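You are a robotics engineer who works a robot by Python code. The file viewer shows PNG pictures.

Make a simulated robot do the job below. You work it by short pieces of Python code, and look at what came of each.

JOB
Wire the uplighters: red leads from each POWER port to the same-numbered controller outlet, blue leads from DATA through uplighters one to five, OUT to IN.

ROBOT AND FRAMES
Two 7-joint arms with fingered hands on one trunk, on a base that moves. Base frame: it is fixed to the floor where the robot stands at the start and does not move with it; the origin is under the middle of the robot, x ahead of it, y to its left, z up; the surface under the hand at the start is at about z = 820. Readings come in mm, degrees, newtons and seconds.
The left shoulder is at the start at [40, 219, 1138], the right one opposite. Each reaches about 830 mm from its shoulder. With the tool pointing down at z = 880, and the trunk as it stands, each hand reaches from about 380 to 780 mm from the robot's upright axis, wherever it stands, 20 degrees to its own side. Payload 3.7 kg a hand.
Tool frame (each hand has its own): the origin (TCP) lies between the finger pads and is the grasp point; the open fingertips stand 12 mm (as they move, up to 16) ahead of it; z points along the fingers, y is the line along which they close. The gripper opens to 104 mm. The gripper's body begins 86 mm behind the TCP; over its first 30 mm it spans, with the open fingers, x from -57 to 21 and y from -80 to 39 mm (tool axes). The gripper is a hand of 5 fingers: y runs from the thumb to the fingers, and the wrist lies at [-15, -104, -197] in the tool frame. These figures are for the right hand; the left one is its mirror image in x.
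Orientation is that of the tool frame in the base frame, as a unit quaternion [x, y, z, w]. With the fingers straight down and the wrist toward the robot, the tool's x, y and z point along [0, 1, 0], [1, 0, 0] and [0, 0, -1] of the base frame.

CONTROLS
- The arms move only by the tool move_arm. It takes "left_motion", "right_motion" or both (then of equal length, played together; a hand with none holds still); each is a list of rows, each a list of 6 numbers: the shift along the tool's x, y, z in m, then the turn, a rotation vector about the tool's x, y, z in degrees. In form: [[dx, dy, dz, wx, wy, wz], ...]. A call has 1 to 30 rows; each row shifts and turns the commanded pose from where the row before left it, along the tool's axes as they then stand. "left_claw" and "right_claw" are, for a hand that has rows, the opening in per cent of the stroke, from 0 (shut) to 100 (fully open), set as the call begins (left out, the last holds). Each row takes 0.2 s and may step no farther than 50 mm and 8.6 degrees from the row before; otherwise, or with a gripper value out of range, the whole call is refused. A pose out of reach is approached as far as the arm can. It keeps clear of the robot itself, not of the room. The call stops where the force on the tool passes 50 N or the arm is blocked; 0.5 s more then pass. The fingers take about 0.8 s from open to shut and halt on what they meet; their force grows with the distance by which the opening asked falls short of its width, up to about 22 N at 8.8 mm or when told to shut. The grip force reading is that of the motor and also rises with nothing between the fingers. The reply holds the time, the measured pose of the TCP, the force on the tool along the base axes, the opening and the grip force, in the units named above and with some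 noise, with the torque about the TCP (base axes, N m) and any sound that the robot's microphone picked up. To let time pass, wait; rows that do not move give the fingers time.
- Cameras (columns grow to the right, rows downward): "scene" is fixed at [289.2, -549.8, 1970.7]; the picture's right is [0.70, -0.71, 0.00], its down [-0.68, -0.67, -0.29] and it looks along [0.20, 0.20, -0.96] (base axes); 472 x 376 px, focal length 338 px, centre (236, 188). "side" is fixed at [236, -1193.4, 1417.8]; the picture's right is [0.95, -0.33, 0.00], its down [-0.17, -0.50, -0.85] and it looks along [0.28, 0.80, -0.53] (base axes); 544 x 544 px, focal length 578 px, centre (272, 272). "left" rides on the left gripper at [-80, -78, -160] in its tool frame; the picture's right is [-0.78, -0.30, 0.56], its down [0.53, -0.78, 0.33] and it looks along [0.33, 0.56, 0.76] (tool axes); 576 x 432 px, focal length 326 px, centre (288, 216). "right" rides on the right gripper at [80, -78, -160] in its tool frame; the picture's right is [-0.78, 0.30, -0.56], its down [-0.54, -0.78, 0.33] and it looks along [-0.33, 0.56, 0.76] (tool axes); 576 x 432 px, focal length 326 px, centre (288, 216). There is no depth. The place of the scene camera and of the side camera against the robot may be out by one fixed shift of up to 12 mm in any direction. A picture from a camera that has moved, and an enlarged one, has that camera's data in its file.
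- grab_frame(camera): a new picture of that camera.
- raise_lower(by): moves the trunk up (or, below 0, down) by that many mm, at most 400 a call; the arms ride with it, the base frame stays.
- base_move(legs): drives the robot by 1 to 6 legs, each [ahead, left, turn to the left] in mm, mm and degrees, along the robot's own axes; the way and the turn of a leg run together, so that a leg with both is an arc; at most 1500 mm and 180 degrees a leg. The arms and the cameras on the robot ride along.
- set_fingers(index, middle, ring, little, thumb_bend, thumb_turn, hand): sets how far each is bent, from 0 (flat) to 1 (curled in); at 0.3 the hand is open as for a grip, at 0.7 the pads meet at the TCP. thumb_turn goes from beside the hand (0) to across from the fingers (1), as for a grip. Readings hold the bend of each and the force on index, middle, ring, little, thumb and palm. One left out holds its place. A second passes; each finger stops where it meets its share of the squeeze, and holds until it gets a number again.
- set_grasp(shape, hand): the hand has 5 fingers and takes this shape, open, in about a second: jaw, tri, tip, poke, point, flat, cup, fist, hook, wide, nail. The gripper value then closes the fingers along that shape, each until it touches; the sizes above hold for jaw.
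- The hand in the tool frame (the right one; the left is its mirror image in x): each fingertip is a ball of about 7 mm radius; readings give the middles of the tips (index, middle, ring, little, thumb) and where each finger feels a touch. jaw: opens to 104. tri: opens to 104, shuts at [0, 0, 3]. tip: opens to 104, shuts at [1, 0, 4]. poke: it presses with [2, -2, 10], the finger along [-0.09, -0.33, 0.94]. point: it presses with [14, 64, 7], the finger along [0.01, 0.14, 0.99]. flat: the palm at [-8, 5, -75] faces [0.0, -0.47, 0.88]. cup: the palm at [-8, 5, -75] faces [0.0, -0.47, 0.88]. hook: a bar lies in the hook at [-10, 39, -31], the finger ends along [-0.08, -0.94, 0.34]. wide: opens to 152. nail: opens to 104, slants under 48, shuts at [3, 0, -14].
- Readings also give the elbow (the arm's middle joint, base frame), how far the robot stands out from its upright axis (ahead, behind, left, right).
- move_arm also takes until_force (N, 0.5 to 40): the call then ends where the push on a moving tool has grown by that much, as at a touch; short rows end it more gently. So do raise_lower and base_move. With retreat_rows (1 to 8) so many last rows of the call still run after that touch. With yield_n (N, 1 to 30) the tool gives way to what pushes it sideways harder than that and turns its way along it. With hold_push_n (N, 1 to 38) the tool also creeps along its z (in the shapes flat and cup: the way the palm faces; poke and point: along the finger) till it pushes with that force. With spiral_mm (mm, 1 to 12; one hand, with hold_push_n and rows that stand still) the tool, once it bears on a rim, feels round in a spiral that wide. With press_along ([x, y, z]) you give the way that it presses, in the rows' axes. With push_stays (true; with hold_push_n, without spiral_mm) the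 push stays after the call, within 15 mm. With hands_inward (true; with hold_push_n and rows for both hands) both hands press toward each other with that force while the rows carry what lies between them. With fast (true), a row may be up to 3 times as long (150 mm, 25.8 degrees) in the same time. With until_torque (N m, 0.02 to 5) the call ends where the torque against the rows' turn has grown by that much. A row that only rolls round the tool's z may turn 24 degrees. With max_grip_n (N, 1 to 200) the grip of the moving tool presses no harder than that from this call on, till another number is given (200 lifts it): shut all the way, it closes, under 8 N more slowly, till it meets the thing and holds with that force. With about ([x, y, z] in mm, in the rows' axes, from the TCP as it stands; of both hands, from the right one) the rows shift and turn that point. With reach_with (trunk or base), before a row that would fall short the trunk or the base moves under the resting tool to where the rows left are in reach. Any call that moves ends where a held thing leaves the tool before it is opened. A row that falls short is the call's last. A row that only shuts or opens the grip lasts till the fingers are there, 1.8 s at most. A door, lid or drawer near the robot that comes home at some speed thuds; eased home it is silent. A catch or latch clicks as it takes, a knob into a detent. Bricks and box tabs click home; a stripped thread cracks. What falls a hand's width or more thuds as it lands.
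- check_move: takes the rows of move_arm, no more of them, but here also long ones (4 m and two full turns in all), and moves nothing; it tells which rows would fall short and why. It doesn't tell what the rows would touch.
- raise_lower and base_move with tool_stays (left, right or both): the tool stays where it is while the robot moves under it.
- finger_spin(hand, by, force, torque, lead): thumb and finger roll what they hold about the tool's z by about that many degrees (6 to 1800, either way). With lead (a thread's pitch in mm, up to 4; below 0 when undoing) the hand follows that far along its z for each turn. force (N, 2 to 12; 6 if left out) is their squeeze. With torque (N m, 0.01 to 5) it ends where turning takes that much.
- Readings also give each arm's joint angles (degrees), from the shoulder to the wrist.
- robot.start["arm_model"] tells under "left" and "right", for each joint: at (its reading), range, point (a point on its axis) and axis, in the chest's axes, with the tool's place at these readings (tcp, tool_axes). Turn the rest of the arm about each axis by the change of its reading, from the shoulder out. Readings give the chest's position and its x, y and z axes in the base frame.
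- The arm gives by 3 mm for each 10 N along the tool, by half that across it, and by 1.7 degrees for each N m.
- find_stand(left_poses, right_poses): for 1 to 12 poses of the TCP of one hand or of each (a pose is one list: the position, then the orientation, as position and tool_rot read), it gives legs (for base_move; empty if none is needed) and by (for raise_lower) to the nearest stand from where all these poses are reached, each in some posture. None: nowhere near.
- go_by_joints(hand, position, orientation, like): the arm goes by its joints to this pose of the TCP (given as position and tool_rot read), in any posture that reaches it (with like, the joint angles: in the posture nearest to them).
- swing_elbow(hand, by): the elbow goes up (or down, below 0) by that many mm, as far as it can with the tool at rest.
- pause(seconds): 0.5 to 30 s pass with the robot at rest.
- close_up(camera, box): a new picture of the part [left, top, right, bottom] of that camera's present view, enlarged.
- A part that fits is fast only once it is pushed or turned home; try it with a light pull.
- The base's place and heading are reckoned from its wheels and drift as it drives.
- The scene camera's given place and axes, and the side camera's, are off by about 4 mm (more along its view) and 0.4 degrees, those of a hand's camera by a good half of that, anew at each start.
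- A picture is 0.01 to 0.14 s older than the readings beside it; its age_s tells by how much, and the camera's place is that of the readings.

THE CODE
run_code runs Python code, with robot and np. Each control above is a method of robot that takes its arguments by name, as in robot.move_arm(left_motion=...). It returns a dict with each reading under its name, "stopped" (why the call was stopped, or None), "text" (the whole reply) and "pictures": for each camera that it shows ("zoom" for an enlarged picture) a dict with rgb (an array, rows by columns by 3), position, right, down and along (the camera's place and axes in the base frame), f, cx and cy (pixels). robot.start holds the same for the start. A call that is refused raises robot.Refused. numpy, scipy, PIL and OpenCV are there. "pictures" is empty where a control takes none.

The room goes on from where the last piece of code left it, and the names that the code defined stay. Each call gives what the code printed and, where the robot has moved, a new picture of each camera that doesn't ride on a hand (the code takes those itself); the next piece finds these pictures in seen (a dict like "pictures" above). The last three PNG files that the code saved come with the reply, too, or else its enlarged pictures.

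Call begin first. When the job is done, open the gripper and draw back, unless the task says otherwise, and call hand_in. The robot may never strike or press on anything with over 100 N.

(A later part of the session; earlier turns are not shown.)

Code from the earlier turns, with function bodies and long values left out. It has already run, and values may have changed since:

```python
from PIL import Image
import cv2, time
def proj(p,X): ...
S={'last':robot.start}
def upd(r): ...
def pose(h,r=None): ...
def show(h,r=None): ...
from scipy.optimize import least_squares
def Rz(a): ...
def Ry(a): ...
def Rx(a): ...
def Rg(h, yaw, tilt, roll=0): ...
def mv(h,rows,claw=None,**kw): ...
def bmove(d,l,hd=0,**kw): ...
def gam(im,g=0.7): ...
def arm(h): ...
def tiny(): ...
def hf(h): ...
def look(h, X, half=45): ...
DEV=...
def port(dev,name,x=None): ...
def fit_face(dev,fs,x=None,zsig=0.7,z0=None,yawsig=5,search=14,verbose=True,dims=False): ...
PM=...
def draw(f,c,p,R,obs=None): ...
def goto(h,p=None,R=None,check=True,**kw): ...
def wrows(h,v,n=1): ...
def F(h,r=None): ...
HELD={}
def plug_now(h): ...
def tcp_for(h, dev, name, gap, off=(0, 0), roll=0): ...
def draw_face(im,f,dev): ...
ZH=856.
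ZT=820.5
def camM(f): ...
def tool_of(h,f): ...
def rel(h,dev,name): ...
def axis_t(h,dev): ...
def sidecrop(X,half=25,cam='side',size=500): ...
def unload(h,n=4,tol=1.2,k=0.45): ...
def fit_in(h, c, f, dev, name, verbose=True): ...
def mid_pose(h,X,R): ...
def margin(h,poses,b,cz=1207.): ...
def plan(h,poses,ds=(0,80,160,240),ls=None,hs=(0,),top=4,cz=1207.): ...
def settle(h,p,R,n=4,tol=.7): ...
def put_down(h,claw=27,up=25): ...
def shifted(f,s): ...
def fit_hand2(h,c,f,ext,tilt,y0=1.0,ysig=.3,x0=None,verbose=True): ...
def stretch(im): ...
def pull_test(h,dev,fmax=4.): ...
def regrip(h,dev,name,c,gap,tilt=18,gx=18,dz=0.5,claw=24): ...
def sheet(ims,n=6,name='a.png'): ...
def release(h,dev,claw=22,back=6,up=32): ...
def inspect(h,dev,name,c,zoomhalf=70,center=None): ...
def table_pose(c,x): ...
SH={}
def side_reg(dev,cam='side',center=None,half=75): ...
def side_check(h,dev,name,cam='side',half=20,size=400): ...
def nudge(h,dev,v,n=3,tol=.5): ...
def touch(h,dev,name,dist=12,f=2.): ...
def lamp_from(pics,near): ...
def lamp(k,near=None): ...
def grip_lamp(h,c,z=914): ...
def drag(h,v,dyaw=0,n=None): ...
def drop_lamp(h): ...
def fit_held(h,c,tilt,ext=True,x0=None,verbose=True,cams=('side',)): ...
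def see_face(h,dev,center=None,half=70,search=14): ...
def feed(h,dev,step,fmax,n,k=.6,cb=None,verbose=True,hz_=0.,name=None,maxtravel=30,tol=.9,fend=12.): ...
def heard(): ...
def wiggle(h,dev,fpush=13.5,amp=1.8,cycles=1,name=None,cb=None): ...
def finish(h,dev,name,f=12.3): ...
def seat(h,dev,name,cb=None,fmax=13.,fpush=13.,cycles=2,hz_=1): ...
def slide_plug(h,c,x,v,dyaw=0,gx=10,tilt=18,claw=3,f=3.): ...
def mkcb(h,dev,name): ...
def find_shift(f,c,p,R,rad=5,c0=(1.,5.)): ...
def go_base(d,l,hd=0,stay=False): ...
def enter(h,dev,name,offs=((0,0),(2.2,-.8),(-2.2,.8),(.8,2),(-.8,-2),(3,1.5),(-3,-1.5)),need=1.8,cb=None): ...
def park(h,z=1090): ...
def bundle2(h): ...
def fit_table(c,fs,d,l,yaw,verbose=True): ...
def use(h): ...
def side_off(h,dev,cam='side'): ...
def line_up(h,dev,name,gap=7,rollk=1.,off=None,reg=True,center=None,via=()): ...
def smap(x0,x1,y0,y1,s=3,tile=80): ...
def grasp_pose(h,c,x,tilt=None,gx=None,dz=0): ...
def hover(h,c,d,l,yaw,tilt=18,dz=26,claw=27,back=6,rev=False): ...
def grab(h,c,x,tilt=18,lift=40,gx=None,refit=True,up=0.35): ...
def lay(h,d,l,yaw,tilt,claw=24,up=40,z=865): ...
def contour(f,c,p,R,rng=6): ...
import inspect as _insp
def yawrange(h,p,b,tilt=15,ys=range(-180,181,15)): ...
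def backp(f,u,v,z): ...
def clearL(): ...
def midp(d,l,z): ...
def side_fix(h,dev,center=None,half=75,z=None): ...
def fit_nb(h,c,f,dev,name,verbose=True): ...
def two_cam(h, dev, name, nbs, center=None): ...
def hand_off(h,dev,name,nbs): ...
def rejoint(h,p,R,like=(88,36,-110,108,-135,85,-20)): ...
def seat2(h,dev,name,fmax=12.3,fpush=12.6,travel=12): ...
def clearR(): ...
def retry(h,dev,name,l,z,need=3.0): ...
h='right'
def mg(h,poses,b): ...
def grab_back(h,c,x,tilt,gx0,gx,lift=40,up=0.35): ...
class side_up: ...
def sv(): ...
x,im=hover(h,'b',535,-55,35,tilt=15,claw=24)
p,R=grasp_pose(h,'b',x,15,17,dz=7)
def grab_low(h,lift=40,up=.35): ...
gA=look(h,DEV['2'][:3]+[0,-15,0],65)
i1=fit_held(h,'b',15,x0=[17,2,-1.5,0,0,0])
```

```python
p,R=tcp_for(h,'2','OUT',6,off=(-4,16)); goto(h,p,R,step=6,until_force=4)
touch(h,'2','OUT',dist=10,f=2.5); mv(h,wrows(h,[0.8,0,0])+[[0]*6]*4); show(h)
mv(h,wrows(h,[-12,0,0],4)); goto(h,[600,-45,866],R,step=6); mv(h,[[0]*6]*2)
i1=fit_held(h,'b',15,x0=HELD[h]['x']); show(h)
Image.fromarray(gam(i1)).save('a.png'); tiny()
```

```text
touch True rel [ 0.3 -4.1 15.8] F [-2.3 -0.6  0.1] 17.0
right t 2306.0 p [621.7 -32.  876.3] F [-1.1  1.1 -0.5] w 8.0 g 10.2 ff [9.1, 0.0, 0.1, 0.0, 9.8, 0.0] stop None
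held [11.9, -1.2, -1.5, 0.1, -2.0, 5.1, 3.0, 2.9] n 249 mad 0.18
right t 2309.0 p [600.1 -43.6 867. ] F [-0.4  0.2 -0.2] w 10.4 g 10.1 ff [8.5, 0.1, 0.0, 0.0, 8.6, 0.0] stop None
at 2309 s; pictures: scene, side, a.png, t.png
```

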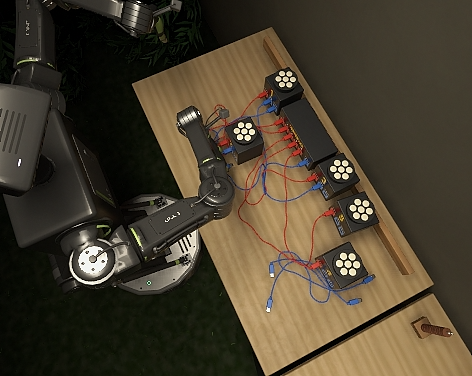

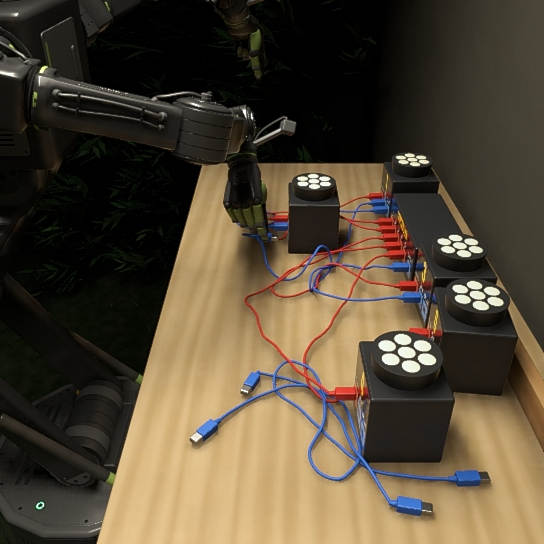

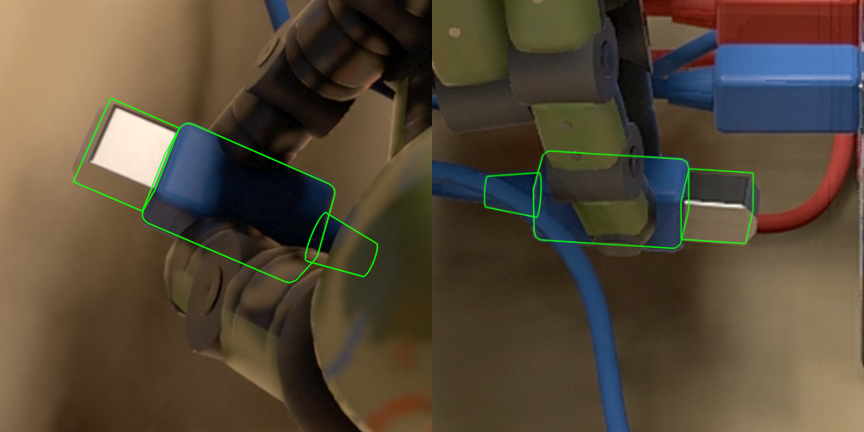

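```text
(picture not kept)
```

```python
goto(h,[585,-50,855],Rg(h,12,16),step=6,astep=4)
r=mv(h,wrows(h,[0,0,-14],4)); r=mv(h,wrows(h,[0,0,-12],12),until_force=2.); mv(h,[[0]*6]*2); print(pose(h)[0]+pose(h)[1]@[0,0,3.6],F(h))
mv(h,[[0]*6]*5,claw=21); mv(h,wrows(h,[0,0,4],2)+[[0]*6]*2)
f=look(h,[588,-50,828],45); x,(pp,RR)=fit_table('b',[f],584,-51,12)
Image.fromarray(gam(draw(f,'b',pp,RR))).save('a.png'); tiny()
```

```text
[586.4 -52.  828.6] [ 0.5 -0.   0.6]
plug b [598.8, -51.7, 15.9, -0.0] n 70 mad 0.31
at 2317 s; pictures: scene, side, a.png, t.png
```

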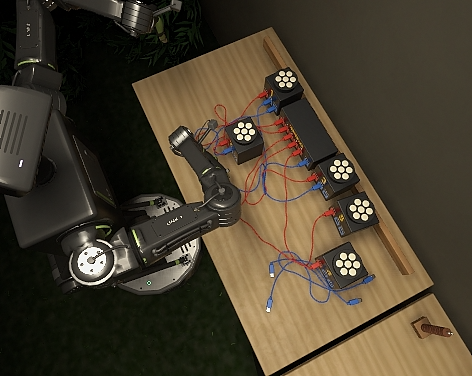

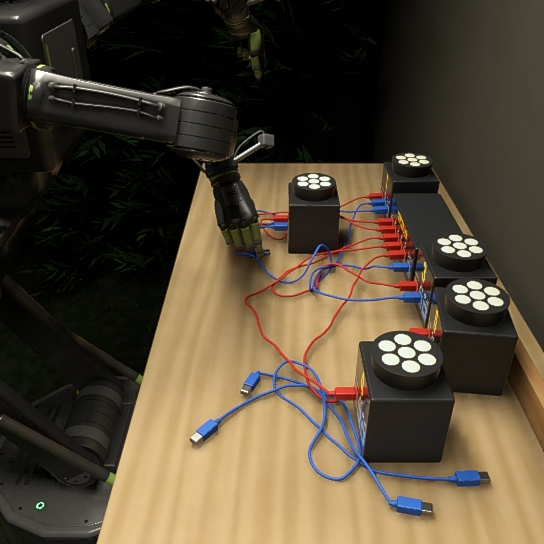

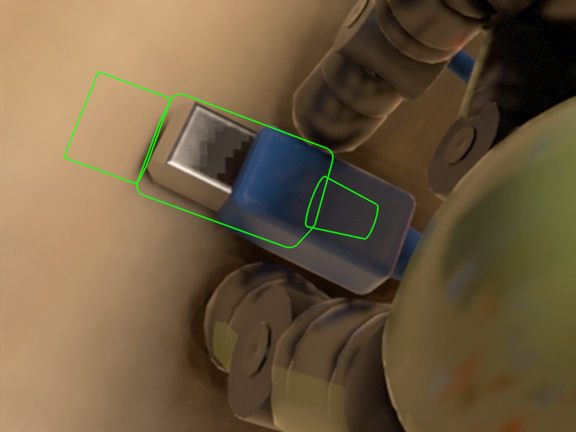

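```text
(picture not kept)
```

```python
x=np.array([585.0,-53.6,8.,0]); i0=draw(f,'b',*table_pose('b',x))
p,R=grasp_pose(h,'b',x,15,18,dz=4.5); print(settle(h,p,R,n=2,tol=.8)); i1=look(h,[585,-53,828],45)['rgb']
grab_low(h,36,up=.3)
goto(h,[598,-45,866],Rg(h,0,15),step=8,astep=4,until_force=4)
i2=fit_held(h,'b',15,x0=[17,2,-1.5,0,0,0]); show(h)
Image.fromarray(gam(np.hstack([i0,i1]))).save('b.png'); Image.fromarray(gam(i2)).save('a.png'); tiny()
```

```text
[1.5 0.6 0.6]
[582.6 -55.4 828.6] [-0.1  0.2  0.6]
right t 2326.2 p [580.  -55.9 868.1] F [ 0.6  0.  -0.4] w 9.7 g 22.1 ff [21.4, 0.0, 0.1, 0.0, 21.3, 0.1] stop None
held [23.3, 3.5, -1.5, -1.4, 2.4, 1.7, 11.2, 2.3] n 273 mad 0.16
right t 2327.5 p [598.2 -45.7 865. ] F [-0.6  0.6 -0.7] w 9.7 g 21.5 ff [21.3, 0.0, 0.0, 0.0, 21.2, 0.1] stop None
at 2328 s; pictures: scene, side, b.png, a.png, t.png
```

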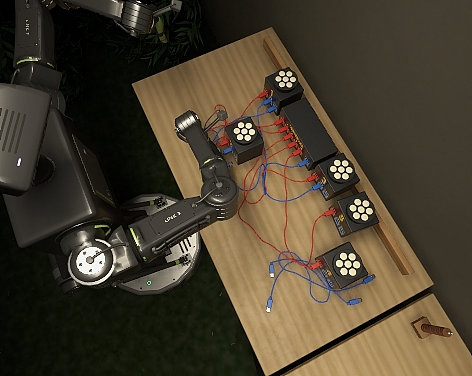

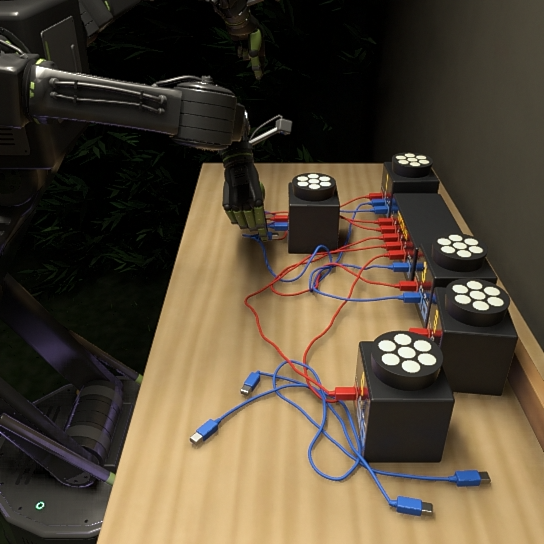

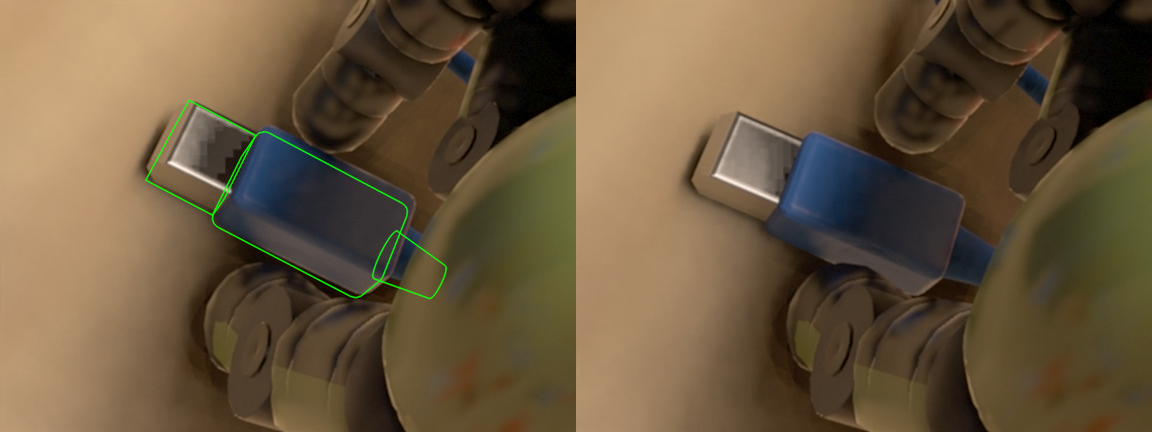

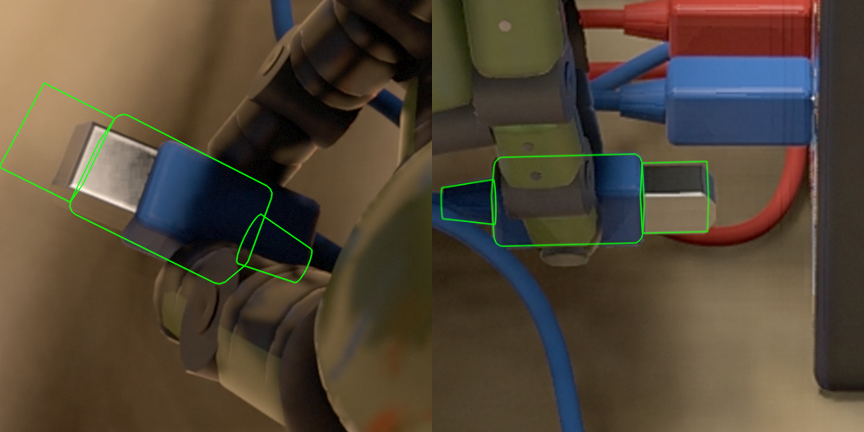

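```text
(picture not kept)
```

```python
src=_insp.getsource(fit_held).replace('def fit_held(','def fit_held2(').replace('for rng in (6,4,2.5):','for rng in (2.,1.5):').replace('for rng in (4,3,2):','for rng in (2.,1.5,1.5):')
exec(src,globals())
i2=fit_held2(h,'b',15,x0=[15,2.8,-1.5,5,1,1])
Image.fromarray(gam(i2)).save('a.png'); tiny()
```

```text
held [14.7, 3.5, -1.5, -1.2, 2.3, 1.9, 2.6, 2.5] n 255 mad 0.15
at 2328 s; pictures: a.png, t.png
```

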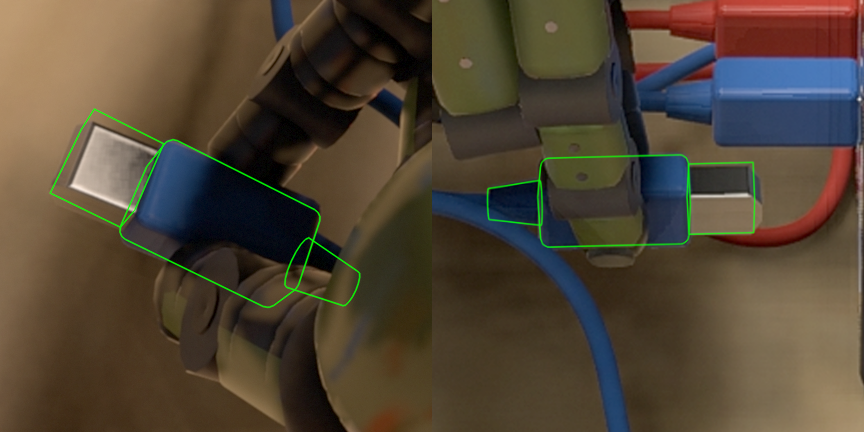

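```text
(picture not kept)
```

```python
def held_pts(h,c,tilt,pts,x0,f=None):
    f=f or look(h,pose(h)[0],45); pT,RTool=tool_of(h,f); Rn=RTool@Rg(h,0,tilt).T; mid=pT+RTool@np.array([0,0,3.6])
    def P(x):
        R=Rn@Rz(x[3])@Ry(-x[4])@Rx(x[5]); return mid+R@np.array([x[0],x[1],x[2]]),R
    M=np.array([m for m,_ in pts],float); U=np.array([u for _,u in pts],float)+[40,0]; x0=np.array(x0,float)
    def res(y):
        p,R=P(y); return np.r_[((proj(f,p+M@R.T)-U)/2.).ravel(),(y[2]+1.5)/.1,(y[4]-x0[4])/1.,(y[5]-x0[5])/2.]
    s=least_squares(res,x0); x=s.x; p,R=P(x); print('held',x.round(1),'res',s.fun.round(1))
    HELD[h].update(x=x,p=RTool.T@(p-pT),R=RTool.T@R)
    e=sidecrop(p-R[:,0]*10,40,'side'); return np.hstack([draw(f,c,p,R)[:,40:472],cv2.resize(draw(shifted(e,HELD[h]['sh']),c,p,R),(432,432))])
im=held_pts(h,'b',15,[((-.5,-6.6,5.8),(170,140)),((-.5,6.6,5.8),(138,220)),((-27,-6.6,5.8),(320,199)),((11,-6,4),(94,123)),((11,6,4),(70,187))],[15,3,-1.5,5,2,2])
Image.fromarray(gam(im)).save('a.png'); tiny()
```

```text
held [14.9  2.8 -1.5  4.1  1.9  0.8] res [-1.5  0.   2.1 -1.4  0.9  1.1 -0.4 -1.3 -1.   1.4 -0.1 -0.1 -0.6]
at 2328 s; pictures: a.png, t.png
```

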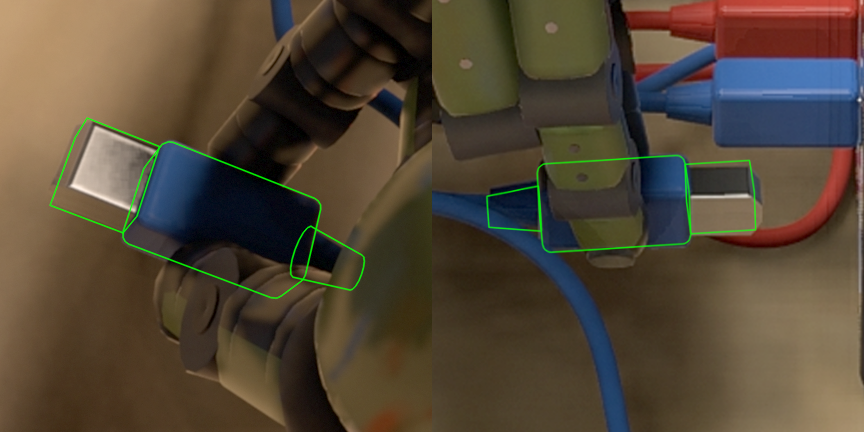

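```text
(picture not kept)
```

```python
im=held_pts(h,'b',15,[((-.5,-6.6,5.8),(170,140)),((-.5,6.6,5.8),(138,220)),((-27,-6.6,5.8),(320,199)),((11,-6,4),(94,123)),((11,6,4),(70,187))],[15,3,-1.5,5,-0.3,1])
SH['side']=HELD[h]['sh'].copy()
im=line_up(h,'2','OUT',reg=False,off=(0,-0.5),gap=5,via=([-8,-4,2],))
eh,t,i2=hand_off(h,'2','OUT',[('IN','b')])
g=shifted(sidecrop(port('2','OUT')+[-15,15,0],35,'side',432),SH['side']); gg=dict(g); gg['rgb']=draw(g,'b',port('2','IN'),Rz(DEV['2'][3])); i3=draw(gg,'b',*plug_now(h))
Image.fromarray(np.hstack([gam(i3),gam(i2)])).save('a.png'); tiny(); show(h)
```

```text
held [14.7  2.7 -1.5  3.5 -0.1  0.4] res [-1.5  0.1  1.6 -1.6  1.6  1.  -0.2 -1.1 -1.3  1.4 -0.1  0.2 -0.3]
settle [ 0.3 -0.1  0.5] rel [-4.7  0.  -0.1] F [ 0.   0.  -0.1]
nb 2 IN gap,l,yaw [0.4, 0.4, 0.0] n 109 mad 0.12
hand cam asks dl+-0.42 dz = 2.8 rel [-4.2 -1.6  1.9]
right t 2330.8 p [614.8 -29.2 861.3] F [ 0.   0.  -0.1] w 7.9 g 21.6 ff [20.7, 0.0, 0.0, 0.0, 20.7, 0.1] stop None
at 2331 s; pictures: scene, side, a.png, t.png
```

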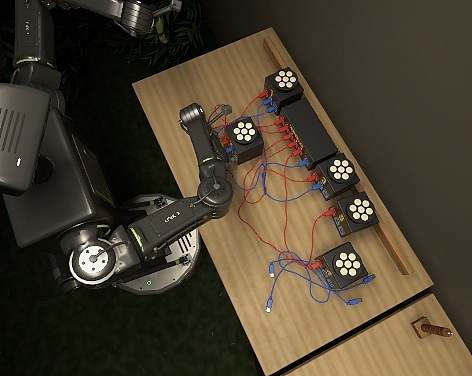

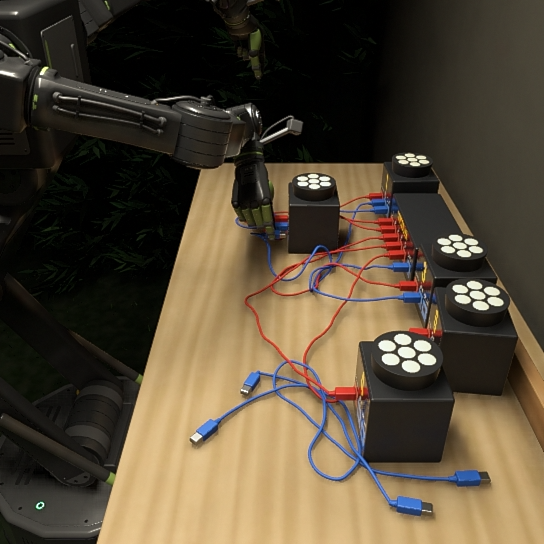

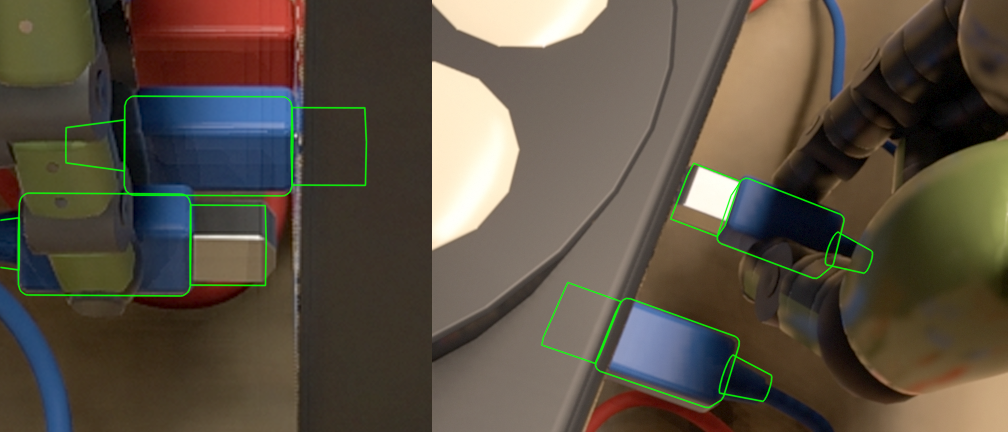

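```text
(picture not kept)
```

```python
r0=rel(h,'2','OUT')
ims=[]
for dl,dz in [(2.4,-0.3),(1.0,0.6),(3.6,-1.2)]:
    ok=retry(h,'2','OUT',r0[1]+dl,r0[2]+dz); ims.append(side_check(h,'2','OUT',size=300))
    if ok: break
if ok:
    ok2=seat2(h,'2','OUT',travel=13); print('seated',ok2); show(h); ims.append(side_check(h,'2','OUT',size=300))
Image.fromarray(np.hstack(ims)).save('a.png'); tiny()
```

```text
start [-5.2  2.4 -0.6]
try (0, 0) end [ 2.   3.5 -1.7 -4.1  0.2 -0.4] max 2.8
start [-5.6  0.3 -0.4]
try (0, 0) end [-2.1  1.6  0.2 -4.4 -0.2  0. ] max -2.0
start [-5.2  4.4 -1.9]
try (0, 0) end [ 3.8  2.7 -0.9 -4.6  0.3  0.3] max 3.8
at 2356 s; pictures: scene, side, a.png, t.png
```

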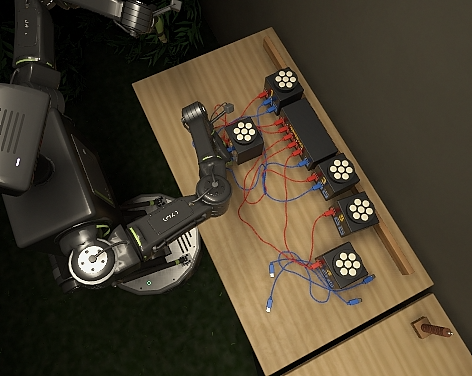

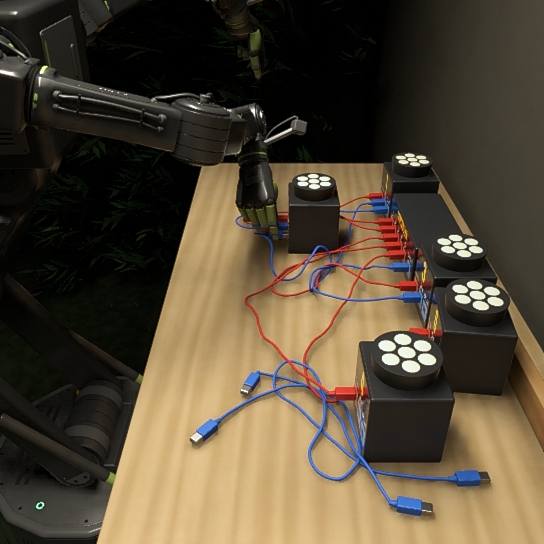

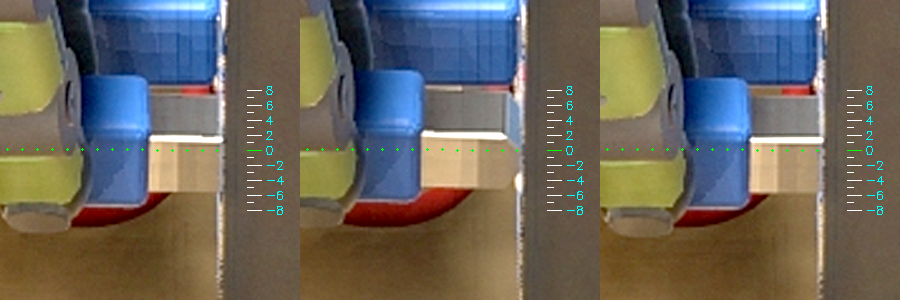

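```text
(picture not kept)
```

```python
ok2=seat2(h,'2','OUT',travel=12); print('seated',ok2); show(h)
Image.fromarray(side_check(h,'2','OUT',size=432)).save('a.png'); tiny()
```

```text
feed 12 snap True
[[  3.3   3.   -0.6  -5.5  -0.    0.7]
 [  5.6   2.4  -1.5  -6.2  -0.6   0.5]
 [  7.7   2.9  -2.3  -8.5   0.4   0.7]
 [  7.7   1.7  -0.9 -10.2   0.4   0.3]
 [  8.5   3.2  -2.6 -12.2  -0.5   1. ]
 [ 13.2   4.1  -2.4 -10.6  -0.1   0.4]]
[ 13.5   4.1  -2.5 -13.5   0.3   1.1]
seated True
right t 2367.2 p [633.2 -25.4 859.1] F [-13.6   0.7   0.9] w 8.7 g 21.7 ff [19.9, 0.0, 0.0, 0.0, 20.3, 0.0] stop None
at 2367 s; pictures: scene, side, a.png, t.png
```

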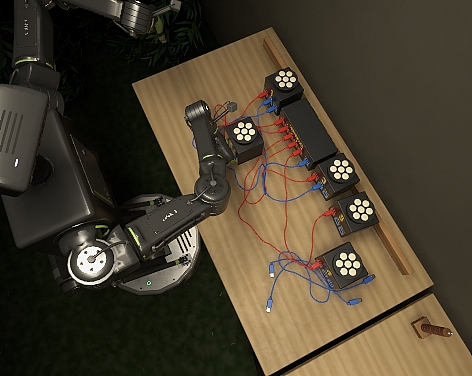

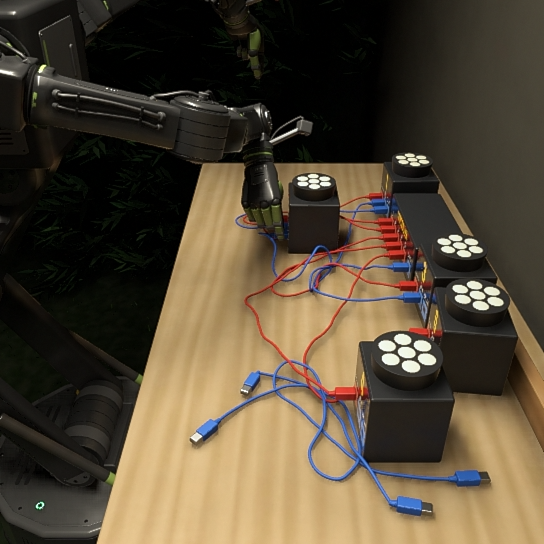

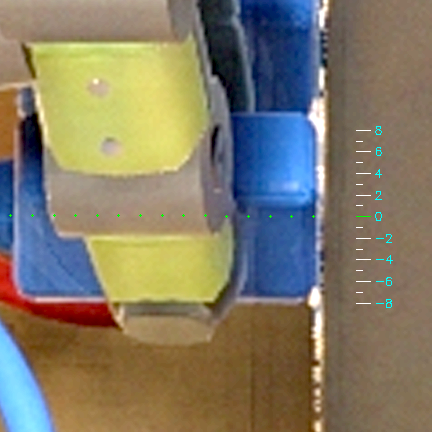

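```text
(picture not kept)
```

```python
release(h,'2',claw=18,back=10)
goto(h,[575,-60,960],step=15,until_force=5); goto(h,[560,-200,1010],Rg(h,10,10))
Image.fromarray(gam(look('side',[630,0,860],45)['rgb'])).save('b.png')
bmove(160,-200,0); clearR()
Image.fromarray(gam(smap(470,900,-680,60,s=2))).save('m.png'); tiny(); print(lamp('2'))
```

```text
base [ 163.  -206.3   -0.1] None
right q [ 134.3  100.1 -119.6  125.  -125.2   97.4  -92.8] elbow [ 180.9 -739.4 1175.2] chest [ 160.7 -205.2 1207.7]
[696.9   8.3  -0.9]
at 2386 s; pictures: scene, side, b.png, m.png, t.png
```

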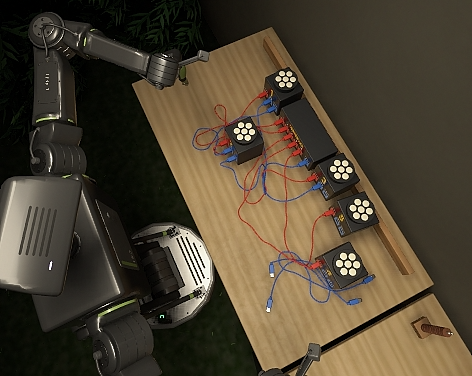

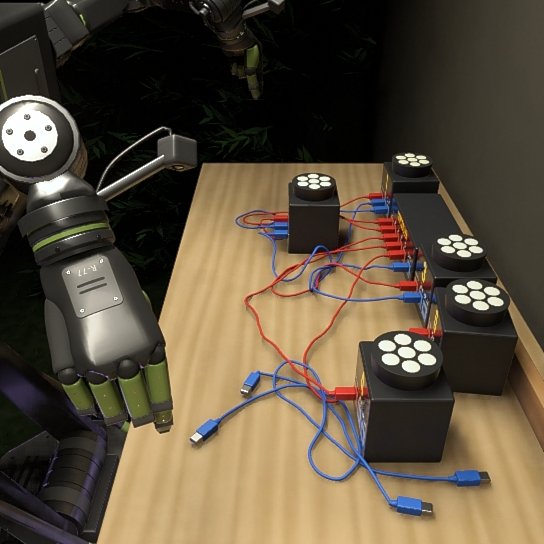

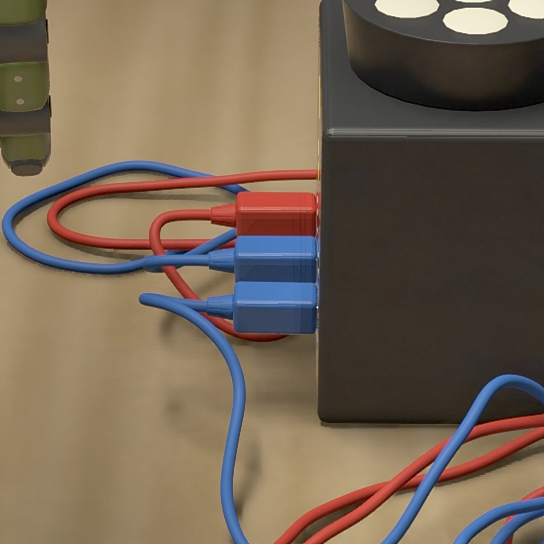

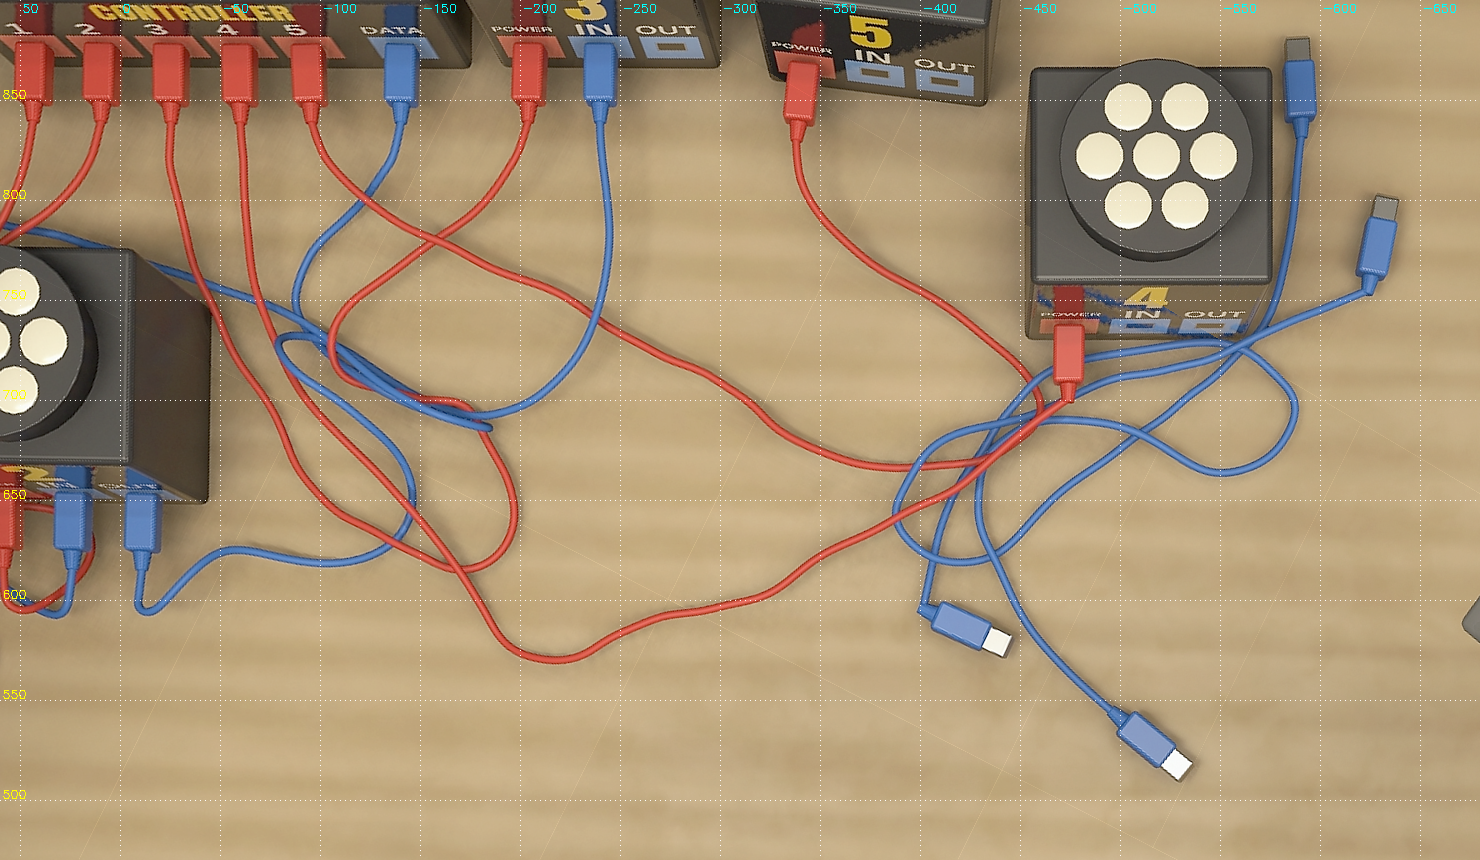

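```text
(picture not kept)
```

```python
ps=[([774,-632,830],-8,15),([660,-560,930],0,15),([846,-280,860],0,15),([833,-384,860],-7,15),([584,-424,830],-110,15),([527,-518,830],-130,15),([700,-380,930],-50,15)]
for b in [(225,-130,0),(225,-180,0),(225,-230,0),(200,-180,0),(235,-280,0)]: print(b,mg(h,ps,b))
```

```text
(225, -130, 0) [34, 21, 26, 26, 23, 24, 14]
(225, -180, 0) [34, 18, 19, 25, 24, 27, 14]
(225, -230, 0) [32, 17, 7, 23, 26, 29, 14]
(200, -180, 0) [36, 20, 12, 26, 23, 26, 13]
(235, -280, 0) [28, 17, -1, 20, 27, 32, 13]
at 2386 s; pictures: none, as the robot has not moved
```

```python
goto(h,[620,-640,1030],Rg(h,5,12),claw=23)
bmove(220,-150,0)
S['rev']=False; use(h)
R=Rg(h,-6,15,roll=4)
goto(h,[765,-645,1000],R); r=goto(h,[765,-645,862],R,step=8,until_force=3); print(r['stopped'])
f=look(h,[776,-632,828],55); x,(pp,RR)=fit_table('b',[f],776,-632,-12)
Image.fromarray(gam(np.hstack([draw(f,'b',pp,RR),hf(h)['rgb']]))).save('a.png'); tiny(); arm(h)
```

```text
base [ 217.2 -147.1    0.3] None
goto short right [-1.8 -2.5  0.5] 0.3 []
None
plug b [778.7, -630.1, -12.6, -0.0] n 142 mad 0.13
right q [  91.7   53.8 -123.    75.9 -119.3   68.   -41.4] elbow [ 459.7 -613.9 1202.1] chest [ 221.3 -147.3 1205.5]
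at 2396 s; pictures: scene, side, a.png, t.png
```

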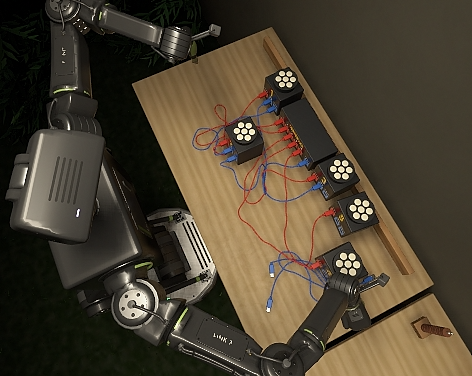

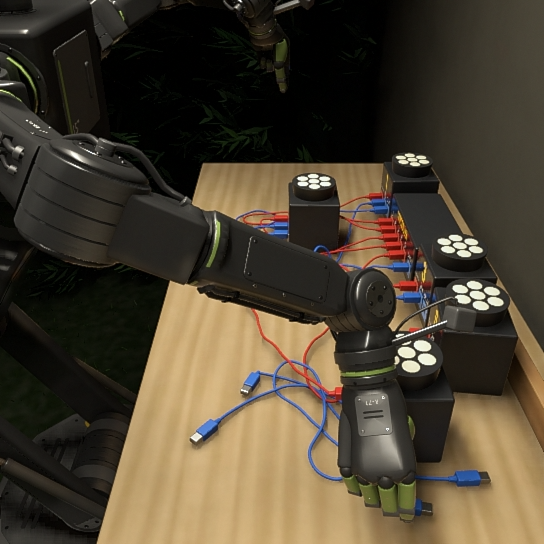

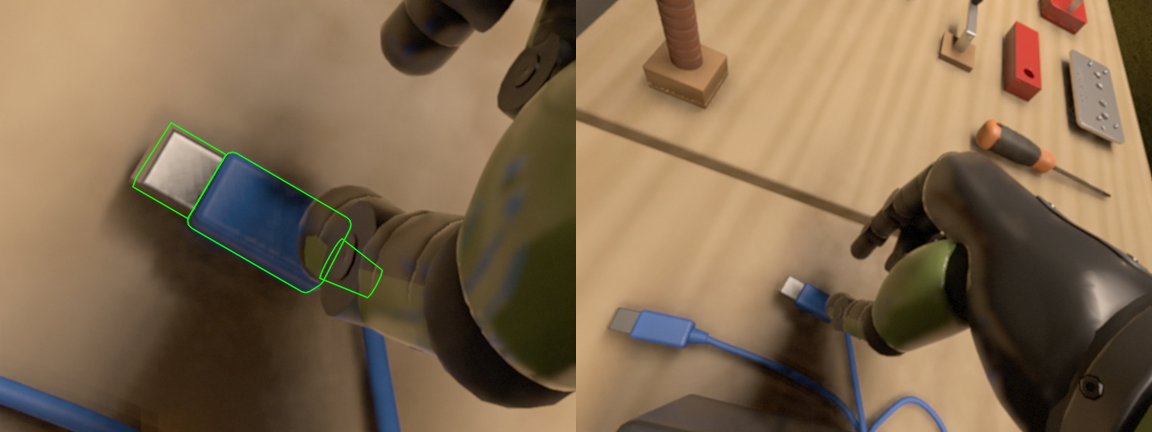

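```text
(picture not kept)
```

```python
R=Rg(h,-10,15,roll=1.5); c0=np.array([x[0],x[1],ZT+7.3])+Rz(x[2])[:,0]*(PM['b']['L']/2-18); p=c0-R@[0,0,3.6]
r=goto(h,p+[0,0,24],R,step=3,until_force=2.5); print(r['stopped'],F(h))
r=goto(h,p+[0,0,9],R,step=2,until_force=2.5); print(r['stopped'],F(h)); print(settle(h,p+[0,0,8],R,n=2,tol=.8),F(h))
f=look(h,[776,-632,828],45); x2,(pp,RR)=fit_table('b',[f],*x[:3])
Image.fromarray(gam(np.hstack([draw(f,'b',pp,RR),hf(h)['rgb']]))).save('a.png'); tiny(); show(h)
```

```text
None [0.1 0.3 0.3]
None [0.  0.  0.4]
goto short right [-3.  -1.2 -1. ] 0.3 []
[-0.3  0.3 -0.7] [ 0.4 -0.3  0.2]
plug b [778.1, -629.8, -11.6, 0.0] n 200 mad 0.18
right t 2401.9 p [ 773.3 -628.8  838.6] F [ 0.4 -0.3  0.2] w 20.7 g 0.0 ff [0.0, 0.1, 0.0, 0.0, 0.1, 0.0] stop None
at 2402 s; pictures: scene, side, a.png, t.png
```

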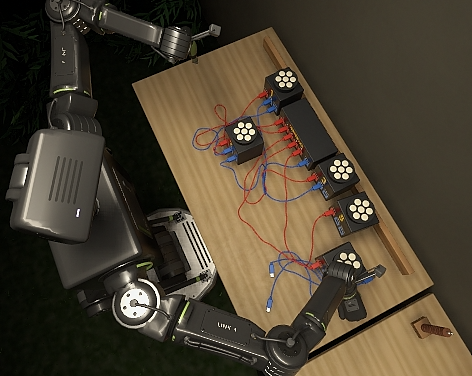

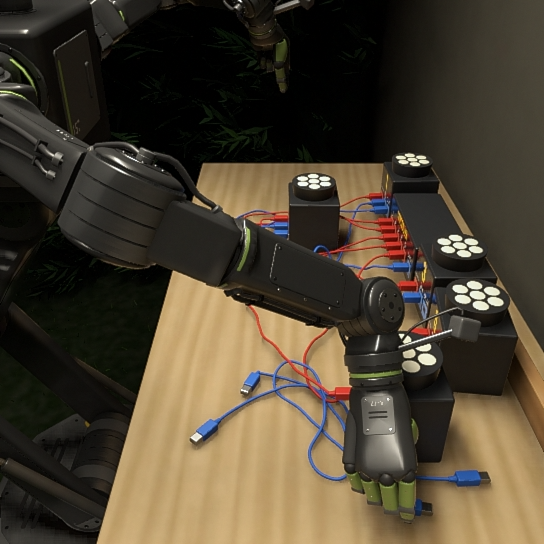

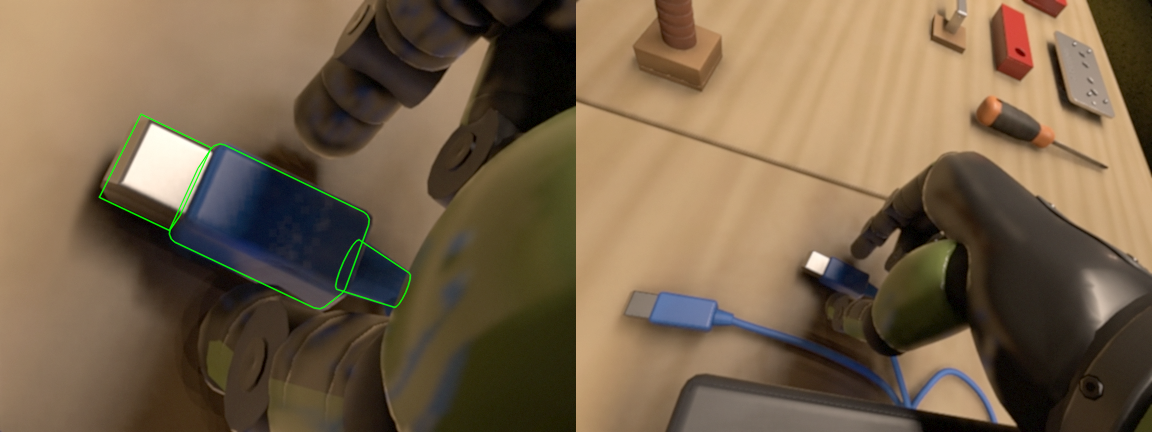

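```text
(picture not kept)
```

```python
grab_low(h,30)
for p,y in [([735,-645,890],-5),([660,-620,915],0),([650,-520,920],0),([660,-420,920],0),([720,-340,915],5),([770,-295,890],15)]:
    r=goto(h,p,Rg(h,y,15),step=12,astep=6,until_force=3.5); print(pose(h)[0],F(h))
    if r['stopped']: break
gA=look(h,port('3','OUT')+[0,10,0],65); DEV['3']=fit_face('3',[gA],zsig=1,z0=ZH,search=14)
Image.fromarray(gam(draw_face(gA['rgb'].copy(),gA,'3'))).save('b.png')
goto(h,[812,-296,868],Rg(h,0,15),step=10,astep=6,until_force=4)
i1=fit_held(h,'b',15,x0=[18,2,-1.5,0,0,0]); Image.fromarray(gam(i1)).save('a.png'); tiny(); show(h)
```

```text
[ 775.1 -628.9  830.5] [-0.3 -0.6  1.1]
right t 2409.1 p [ 775.1 -629.1  865.6] F [0.3 0.3 0.2] w 6.8 g 22.4 ff [21.6, 0.0, 0.0, 0.0, 21.6, 0.1] stop None
[ 733.9 -643.   889.3] [-0.8  0.4  0. ]
[ 658.5 -620.4  914.3] [-0.4 -0.   0.1]
[ 651.7 -520.   921.8] [-0.4 -0.4  0.3]
[ 660.9 -422.1  918.4] [-0.7  0.3 -0.5]
[ 719.3 -338.3  915. ] [-1.1  0.5 -0.9]
[ 772.3 -294.4  891.7] [ 0.2 -0.8 -0.5]
face 3 [865.87, -248.86, 856.42, 0.11] n 66 mad 0.07
held [17.5, 4.4, -1.5, 3.1, 0.0, 0.6, 5.4, 1.7] n 296 mad 0.17
right t 2435.0 p [ 810.6 -296.6  867.6] F [-0.6 -0.2  0.3] w 6.4 g 21.9 ff [22.2, 0.0, 0.0, 0.0, 21.9, 0.0] stop None
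at 2435 s; pictures: scene, side, b.png, a.png, t.png
```

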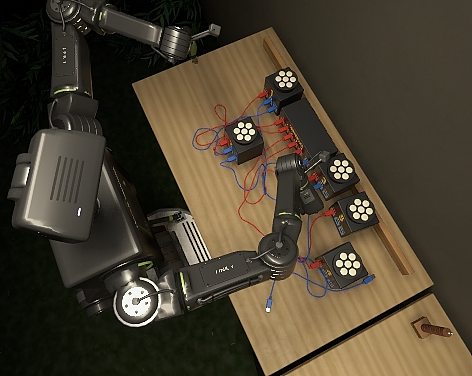

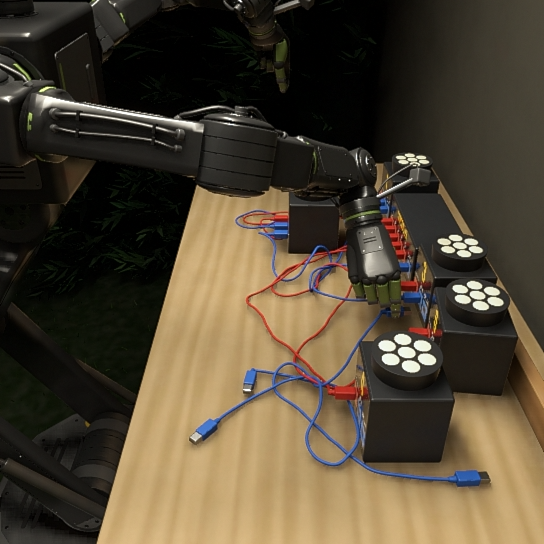

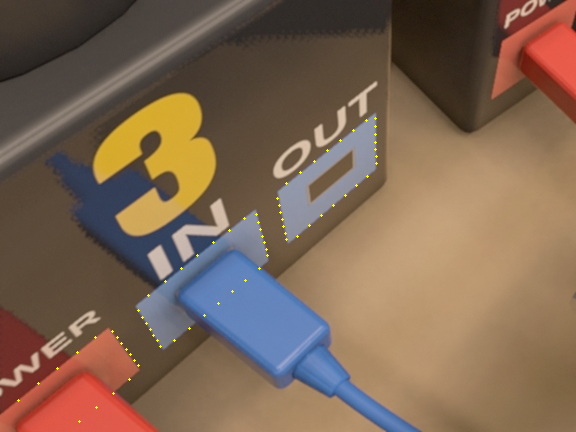

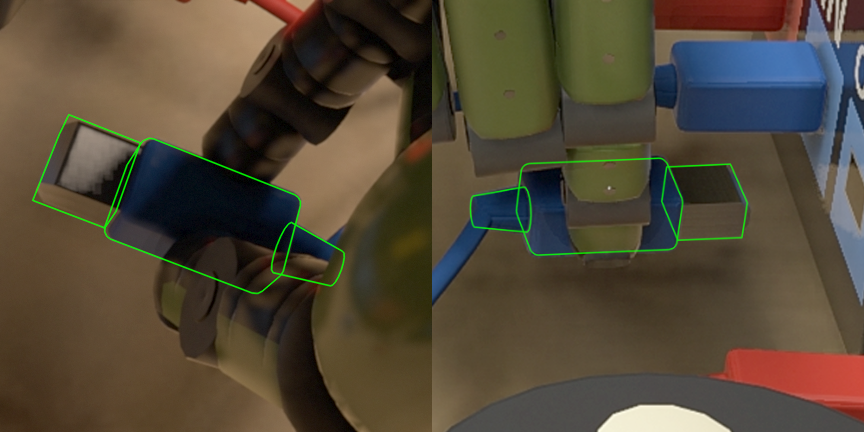

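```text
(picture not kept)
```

```python
im=line_up(h,'3','OUT',gap=5,via=([-6,-4,2],))
eh,t,i2=hand_off(h,'3','OUT',[('IN','b')])
Image.fromarray(np.hstack([im,gam(i2)])).save('a.png'); tiny(); show(h)
```

```text
reg side 3 [3.1 2.7] n 64 mad 0.35
side asks [0.4 0.9]
settle [-0.8  0.7  0.3] rel [-5.7  1.2  1.4] F [-0.8 -0.7 -0.6]
nb 3 IN gap,l,yaw [-0.3, 0.1, -0.1] n 105 mad 0.1
hand cam asks dl+-0.42 dz = 1.8 rel [-5.7 -0.7  2.2]
right t 2439.8 p [ 829.7 -285.9  862.6] F [-0.8 -0.7 -0.6] w 6.5 g 21.9 ff [22.1, 0.0, 0.0, 0.1, 21.8, 0.1] stop None
at 2440 s; pictures: scene, side, a.png, t.png
```

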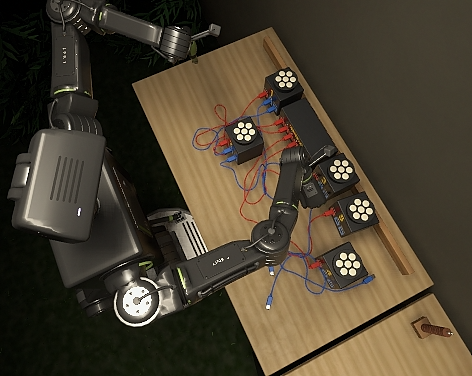

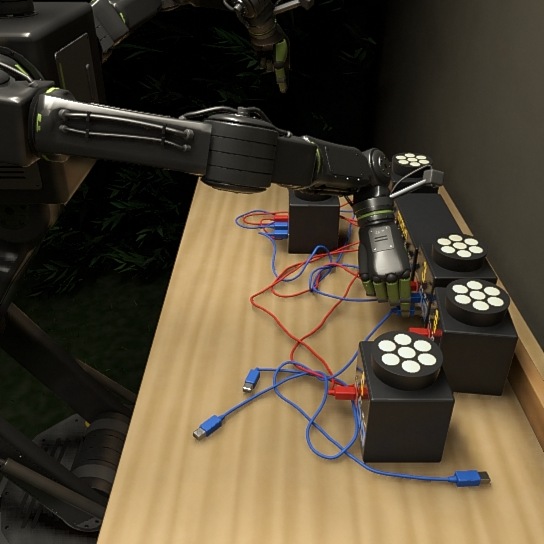

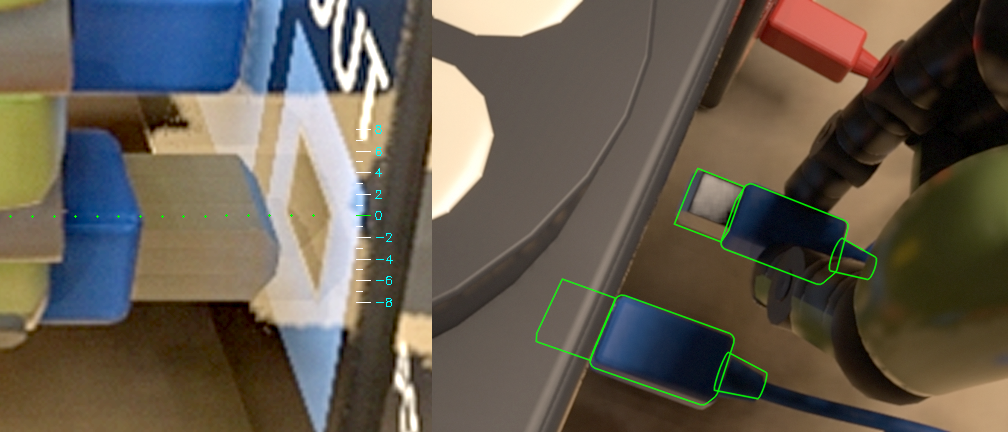

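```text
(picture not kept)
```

```python
r0=rel(h,'3','OUT'); ims=[]
for dl,dz in [(2.2,0.2),(3.2,-0.8),(1.0,1.0)]:
    ok=retry(h,'3','OUT',r0[1]+dl,r0[2]+dz,need=3.0); ims.append(side_check(h,'3','OUT',size=300))
    if ok: break
if ok:
    ok2=seat(h,'3','OUT',fmax=12.5); print('seated',ok2); show(h); ims.append(side_check(h,'3','OUT',size=300))
Image.fromarray(np.hstack(ims)).save('a.png'); tiny()
```

```text
start [-5.7  3.   1.9]
try (0, 0) end [ 4.1  3.5  2.7 -4.2  0.1  0.3] max 4.1
feed 10 snap False
[[  5.4   2.6   2.9  -4.3  -0.3   0.3]
 [  7.6   3.6   1.6  -5.7   0.3   0.4]
 [  8.6   3.1   2.7  -9.7  -1.2   0.3]
 [  8.7   3.1   2.7  -9.6  -1.    0.9]
 [  9.7   2.7   2.1 -10.9  -0.5  -0.1]]
[ 0.  -1.8] [11.9  2.4  1.6] [-8.2  0.8  1.5] ['heard: snap']
finish [ 13.5   3.4   2.1 -13.7  -0.1   1. ]
seated True
right t 2464.0 p [ 849.1 -283.7  863.6] F [-13.5  -0.4   1.3] w 5.8 g 21.7 ff [20.9, 0.1, 0.0, 0.1, 20.7, 0.1] stop None
at 2464 s; pictures: scene, side, a.png, t.png
```

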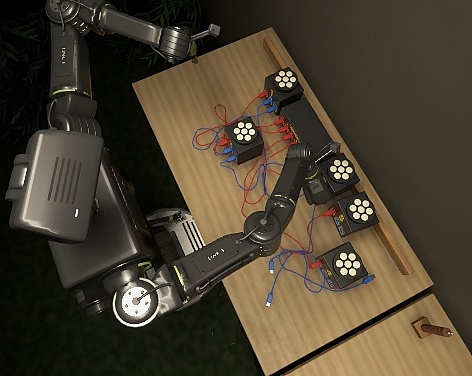

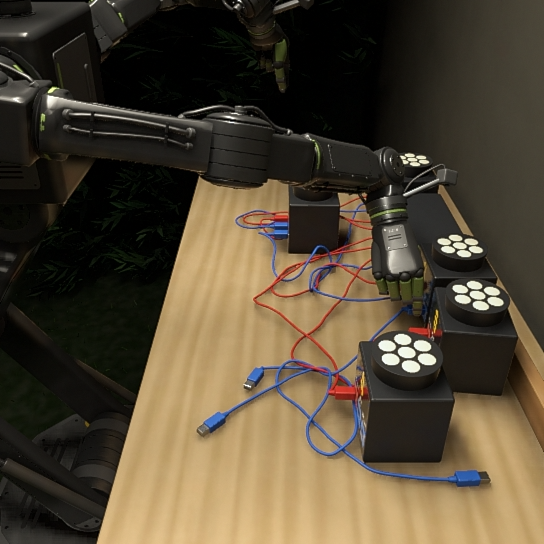

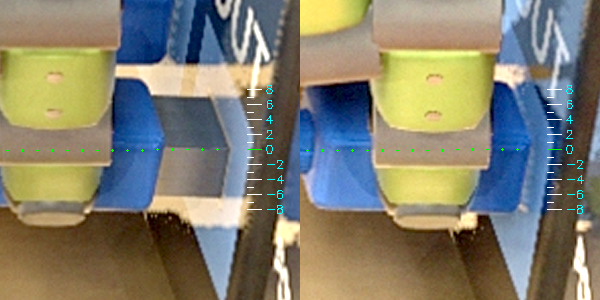

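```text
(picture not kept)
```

```python
release(h,'3',claw=18,back=10)
goto(h,[790,-300,1005],step=15,until_force=5); goto(h,[620,-480,1030],Rg(h,15,10)); clearR()
Image.fromarray(gam(smap(480,900,-660,-160,s=2.6))).save('m.png'); Image.fromarray(gam(look('side',[680,-440,840],100)['rgb'])).save('b.png'); tiny(); print(lamp('4',(777,-507)))
```

```text
right q [ 129.2   99.8 -115.4  125.5 -124.8   96.7  -92.2] elbow [ 235.6 -683.8 1182.7] chest [ 219.2 -147.8 1209.5]
[ 778.3 -507.3    0.1]
at 2480 s; pictures: scene, side, m.png, b.png, t.png
```

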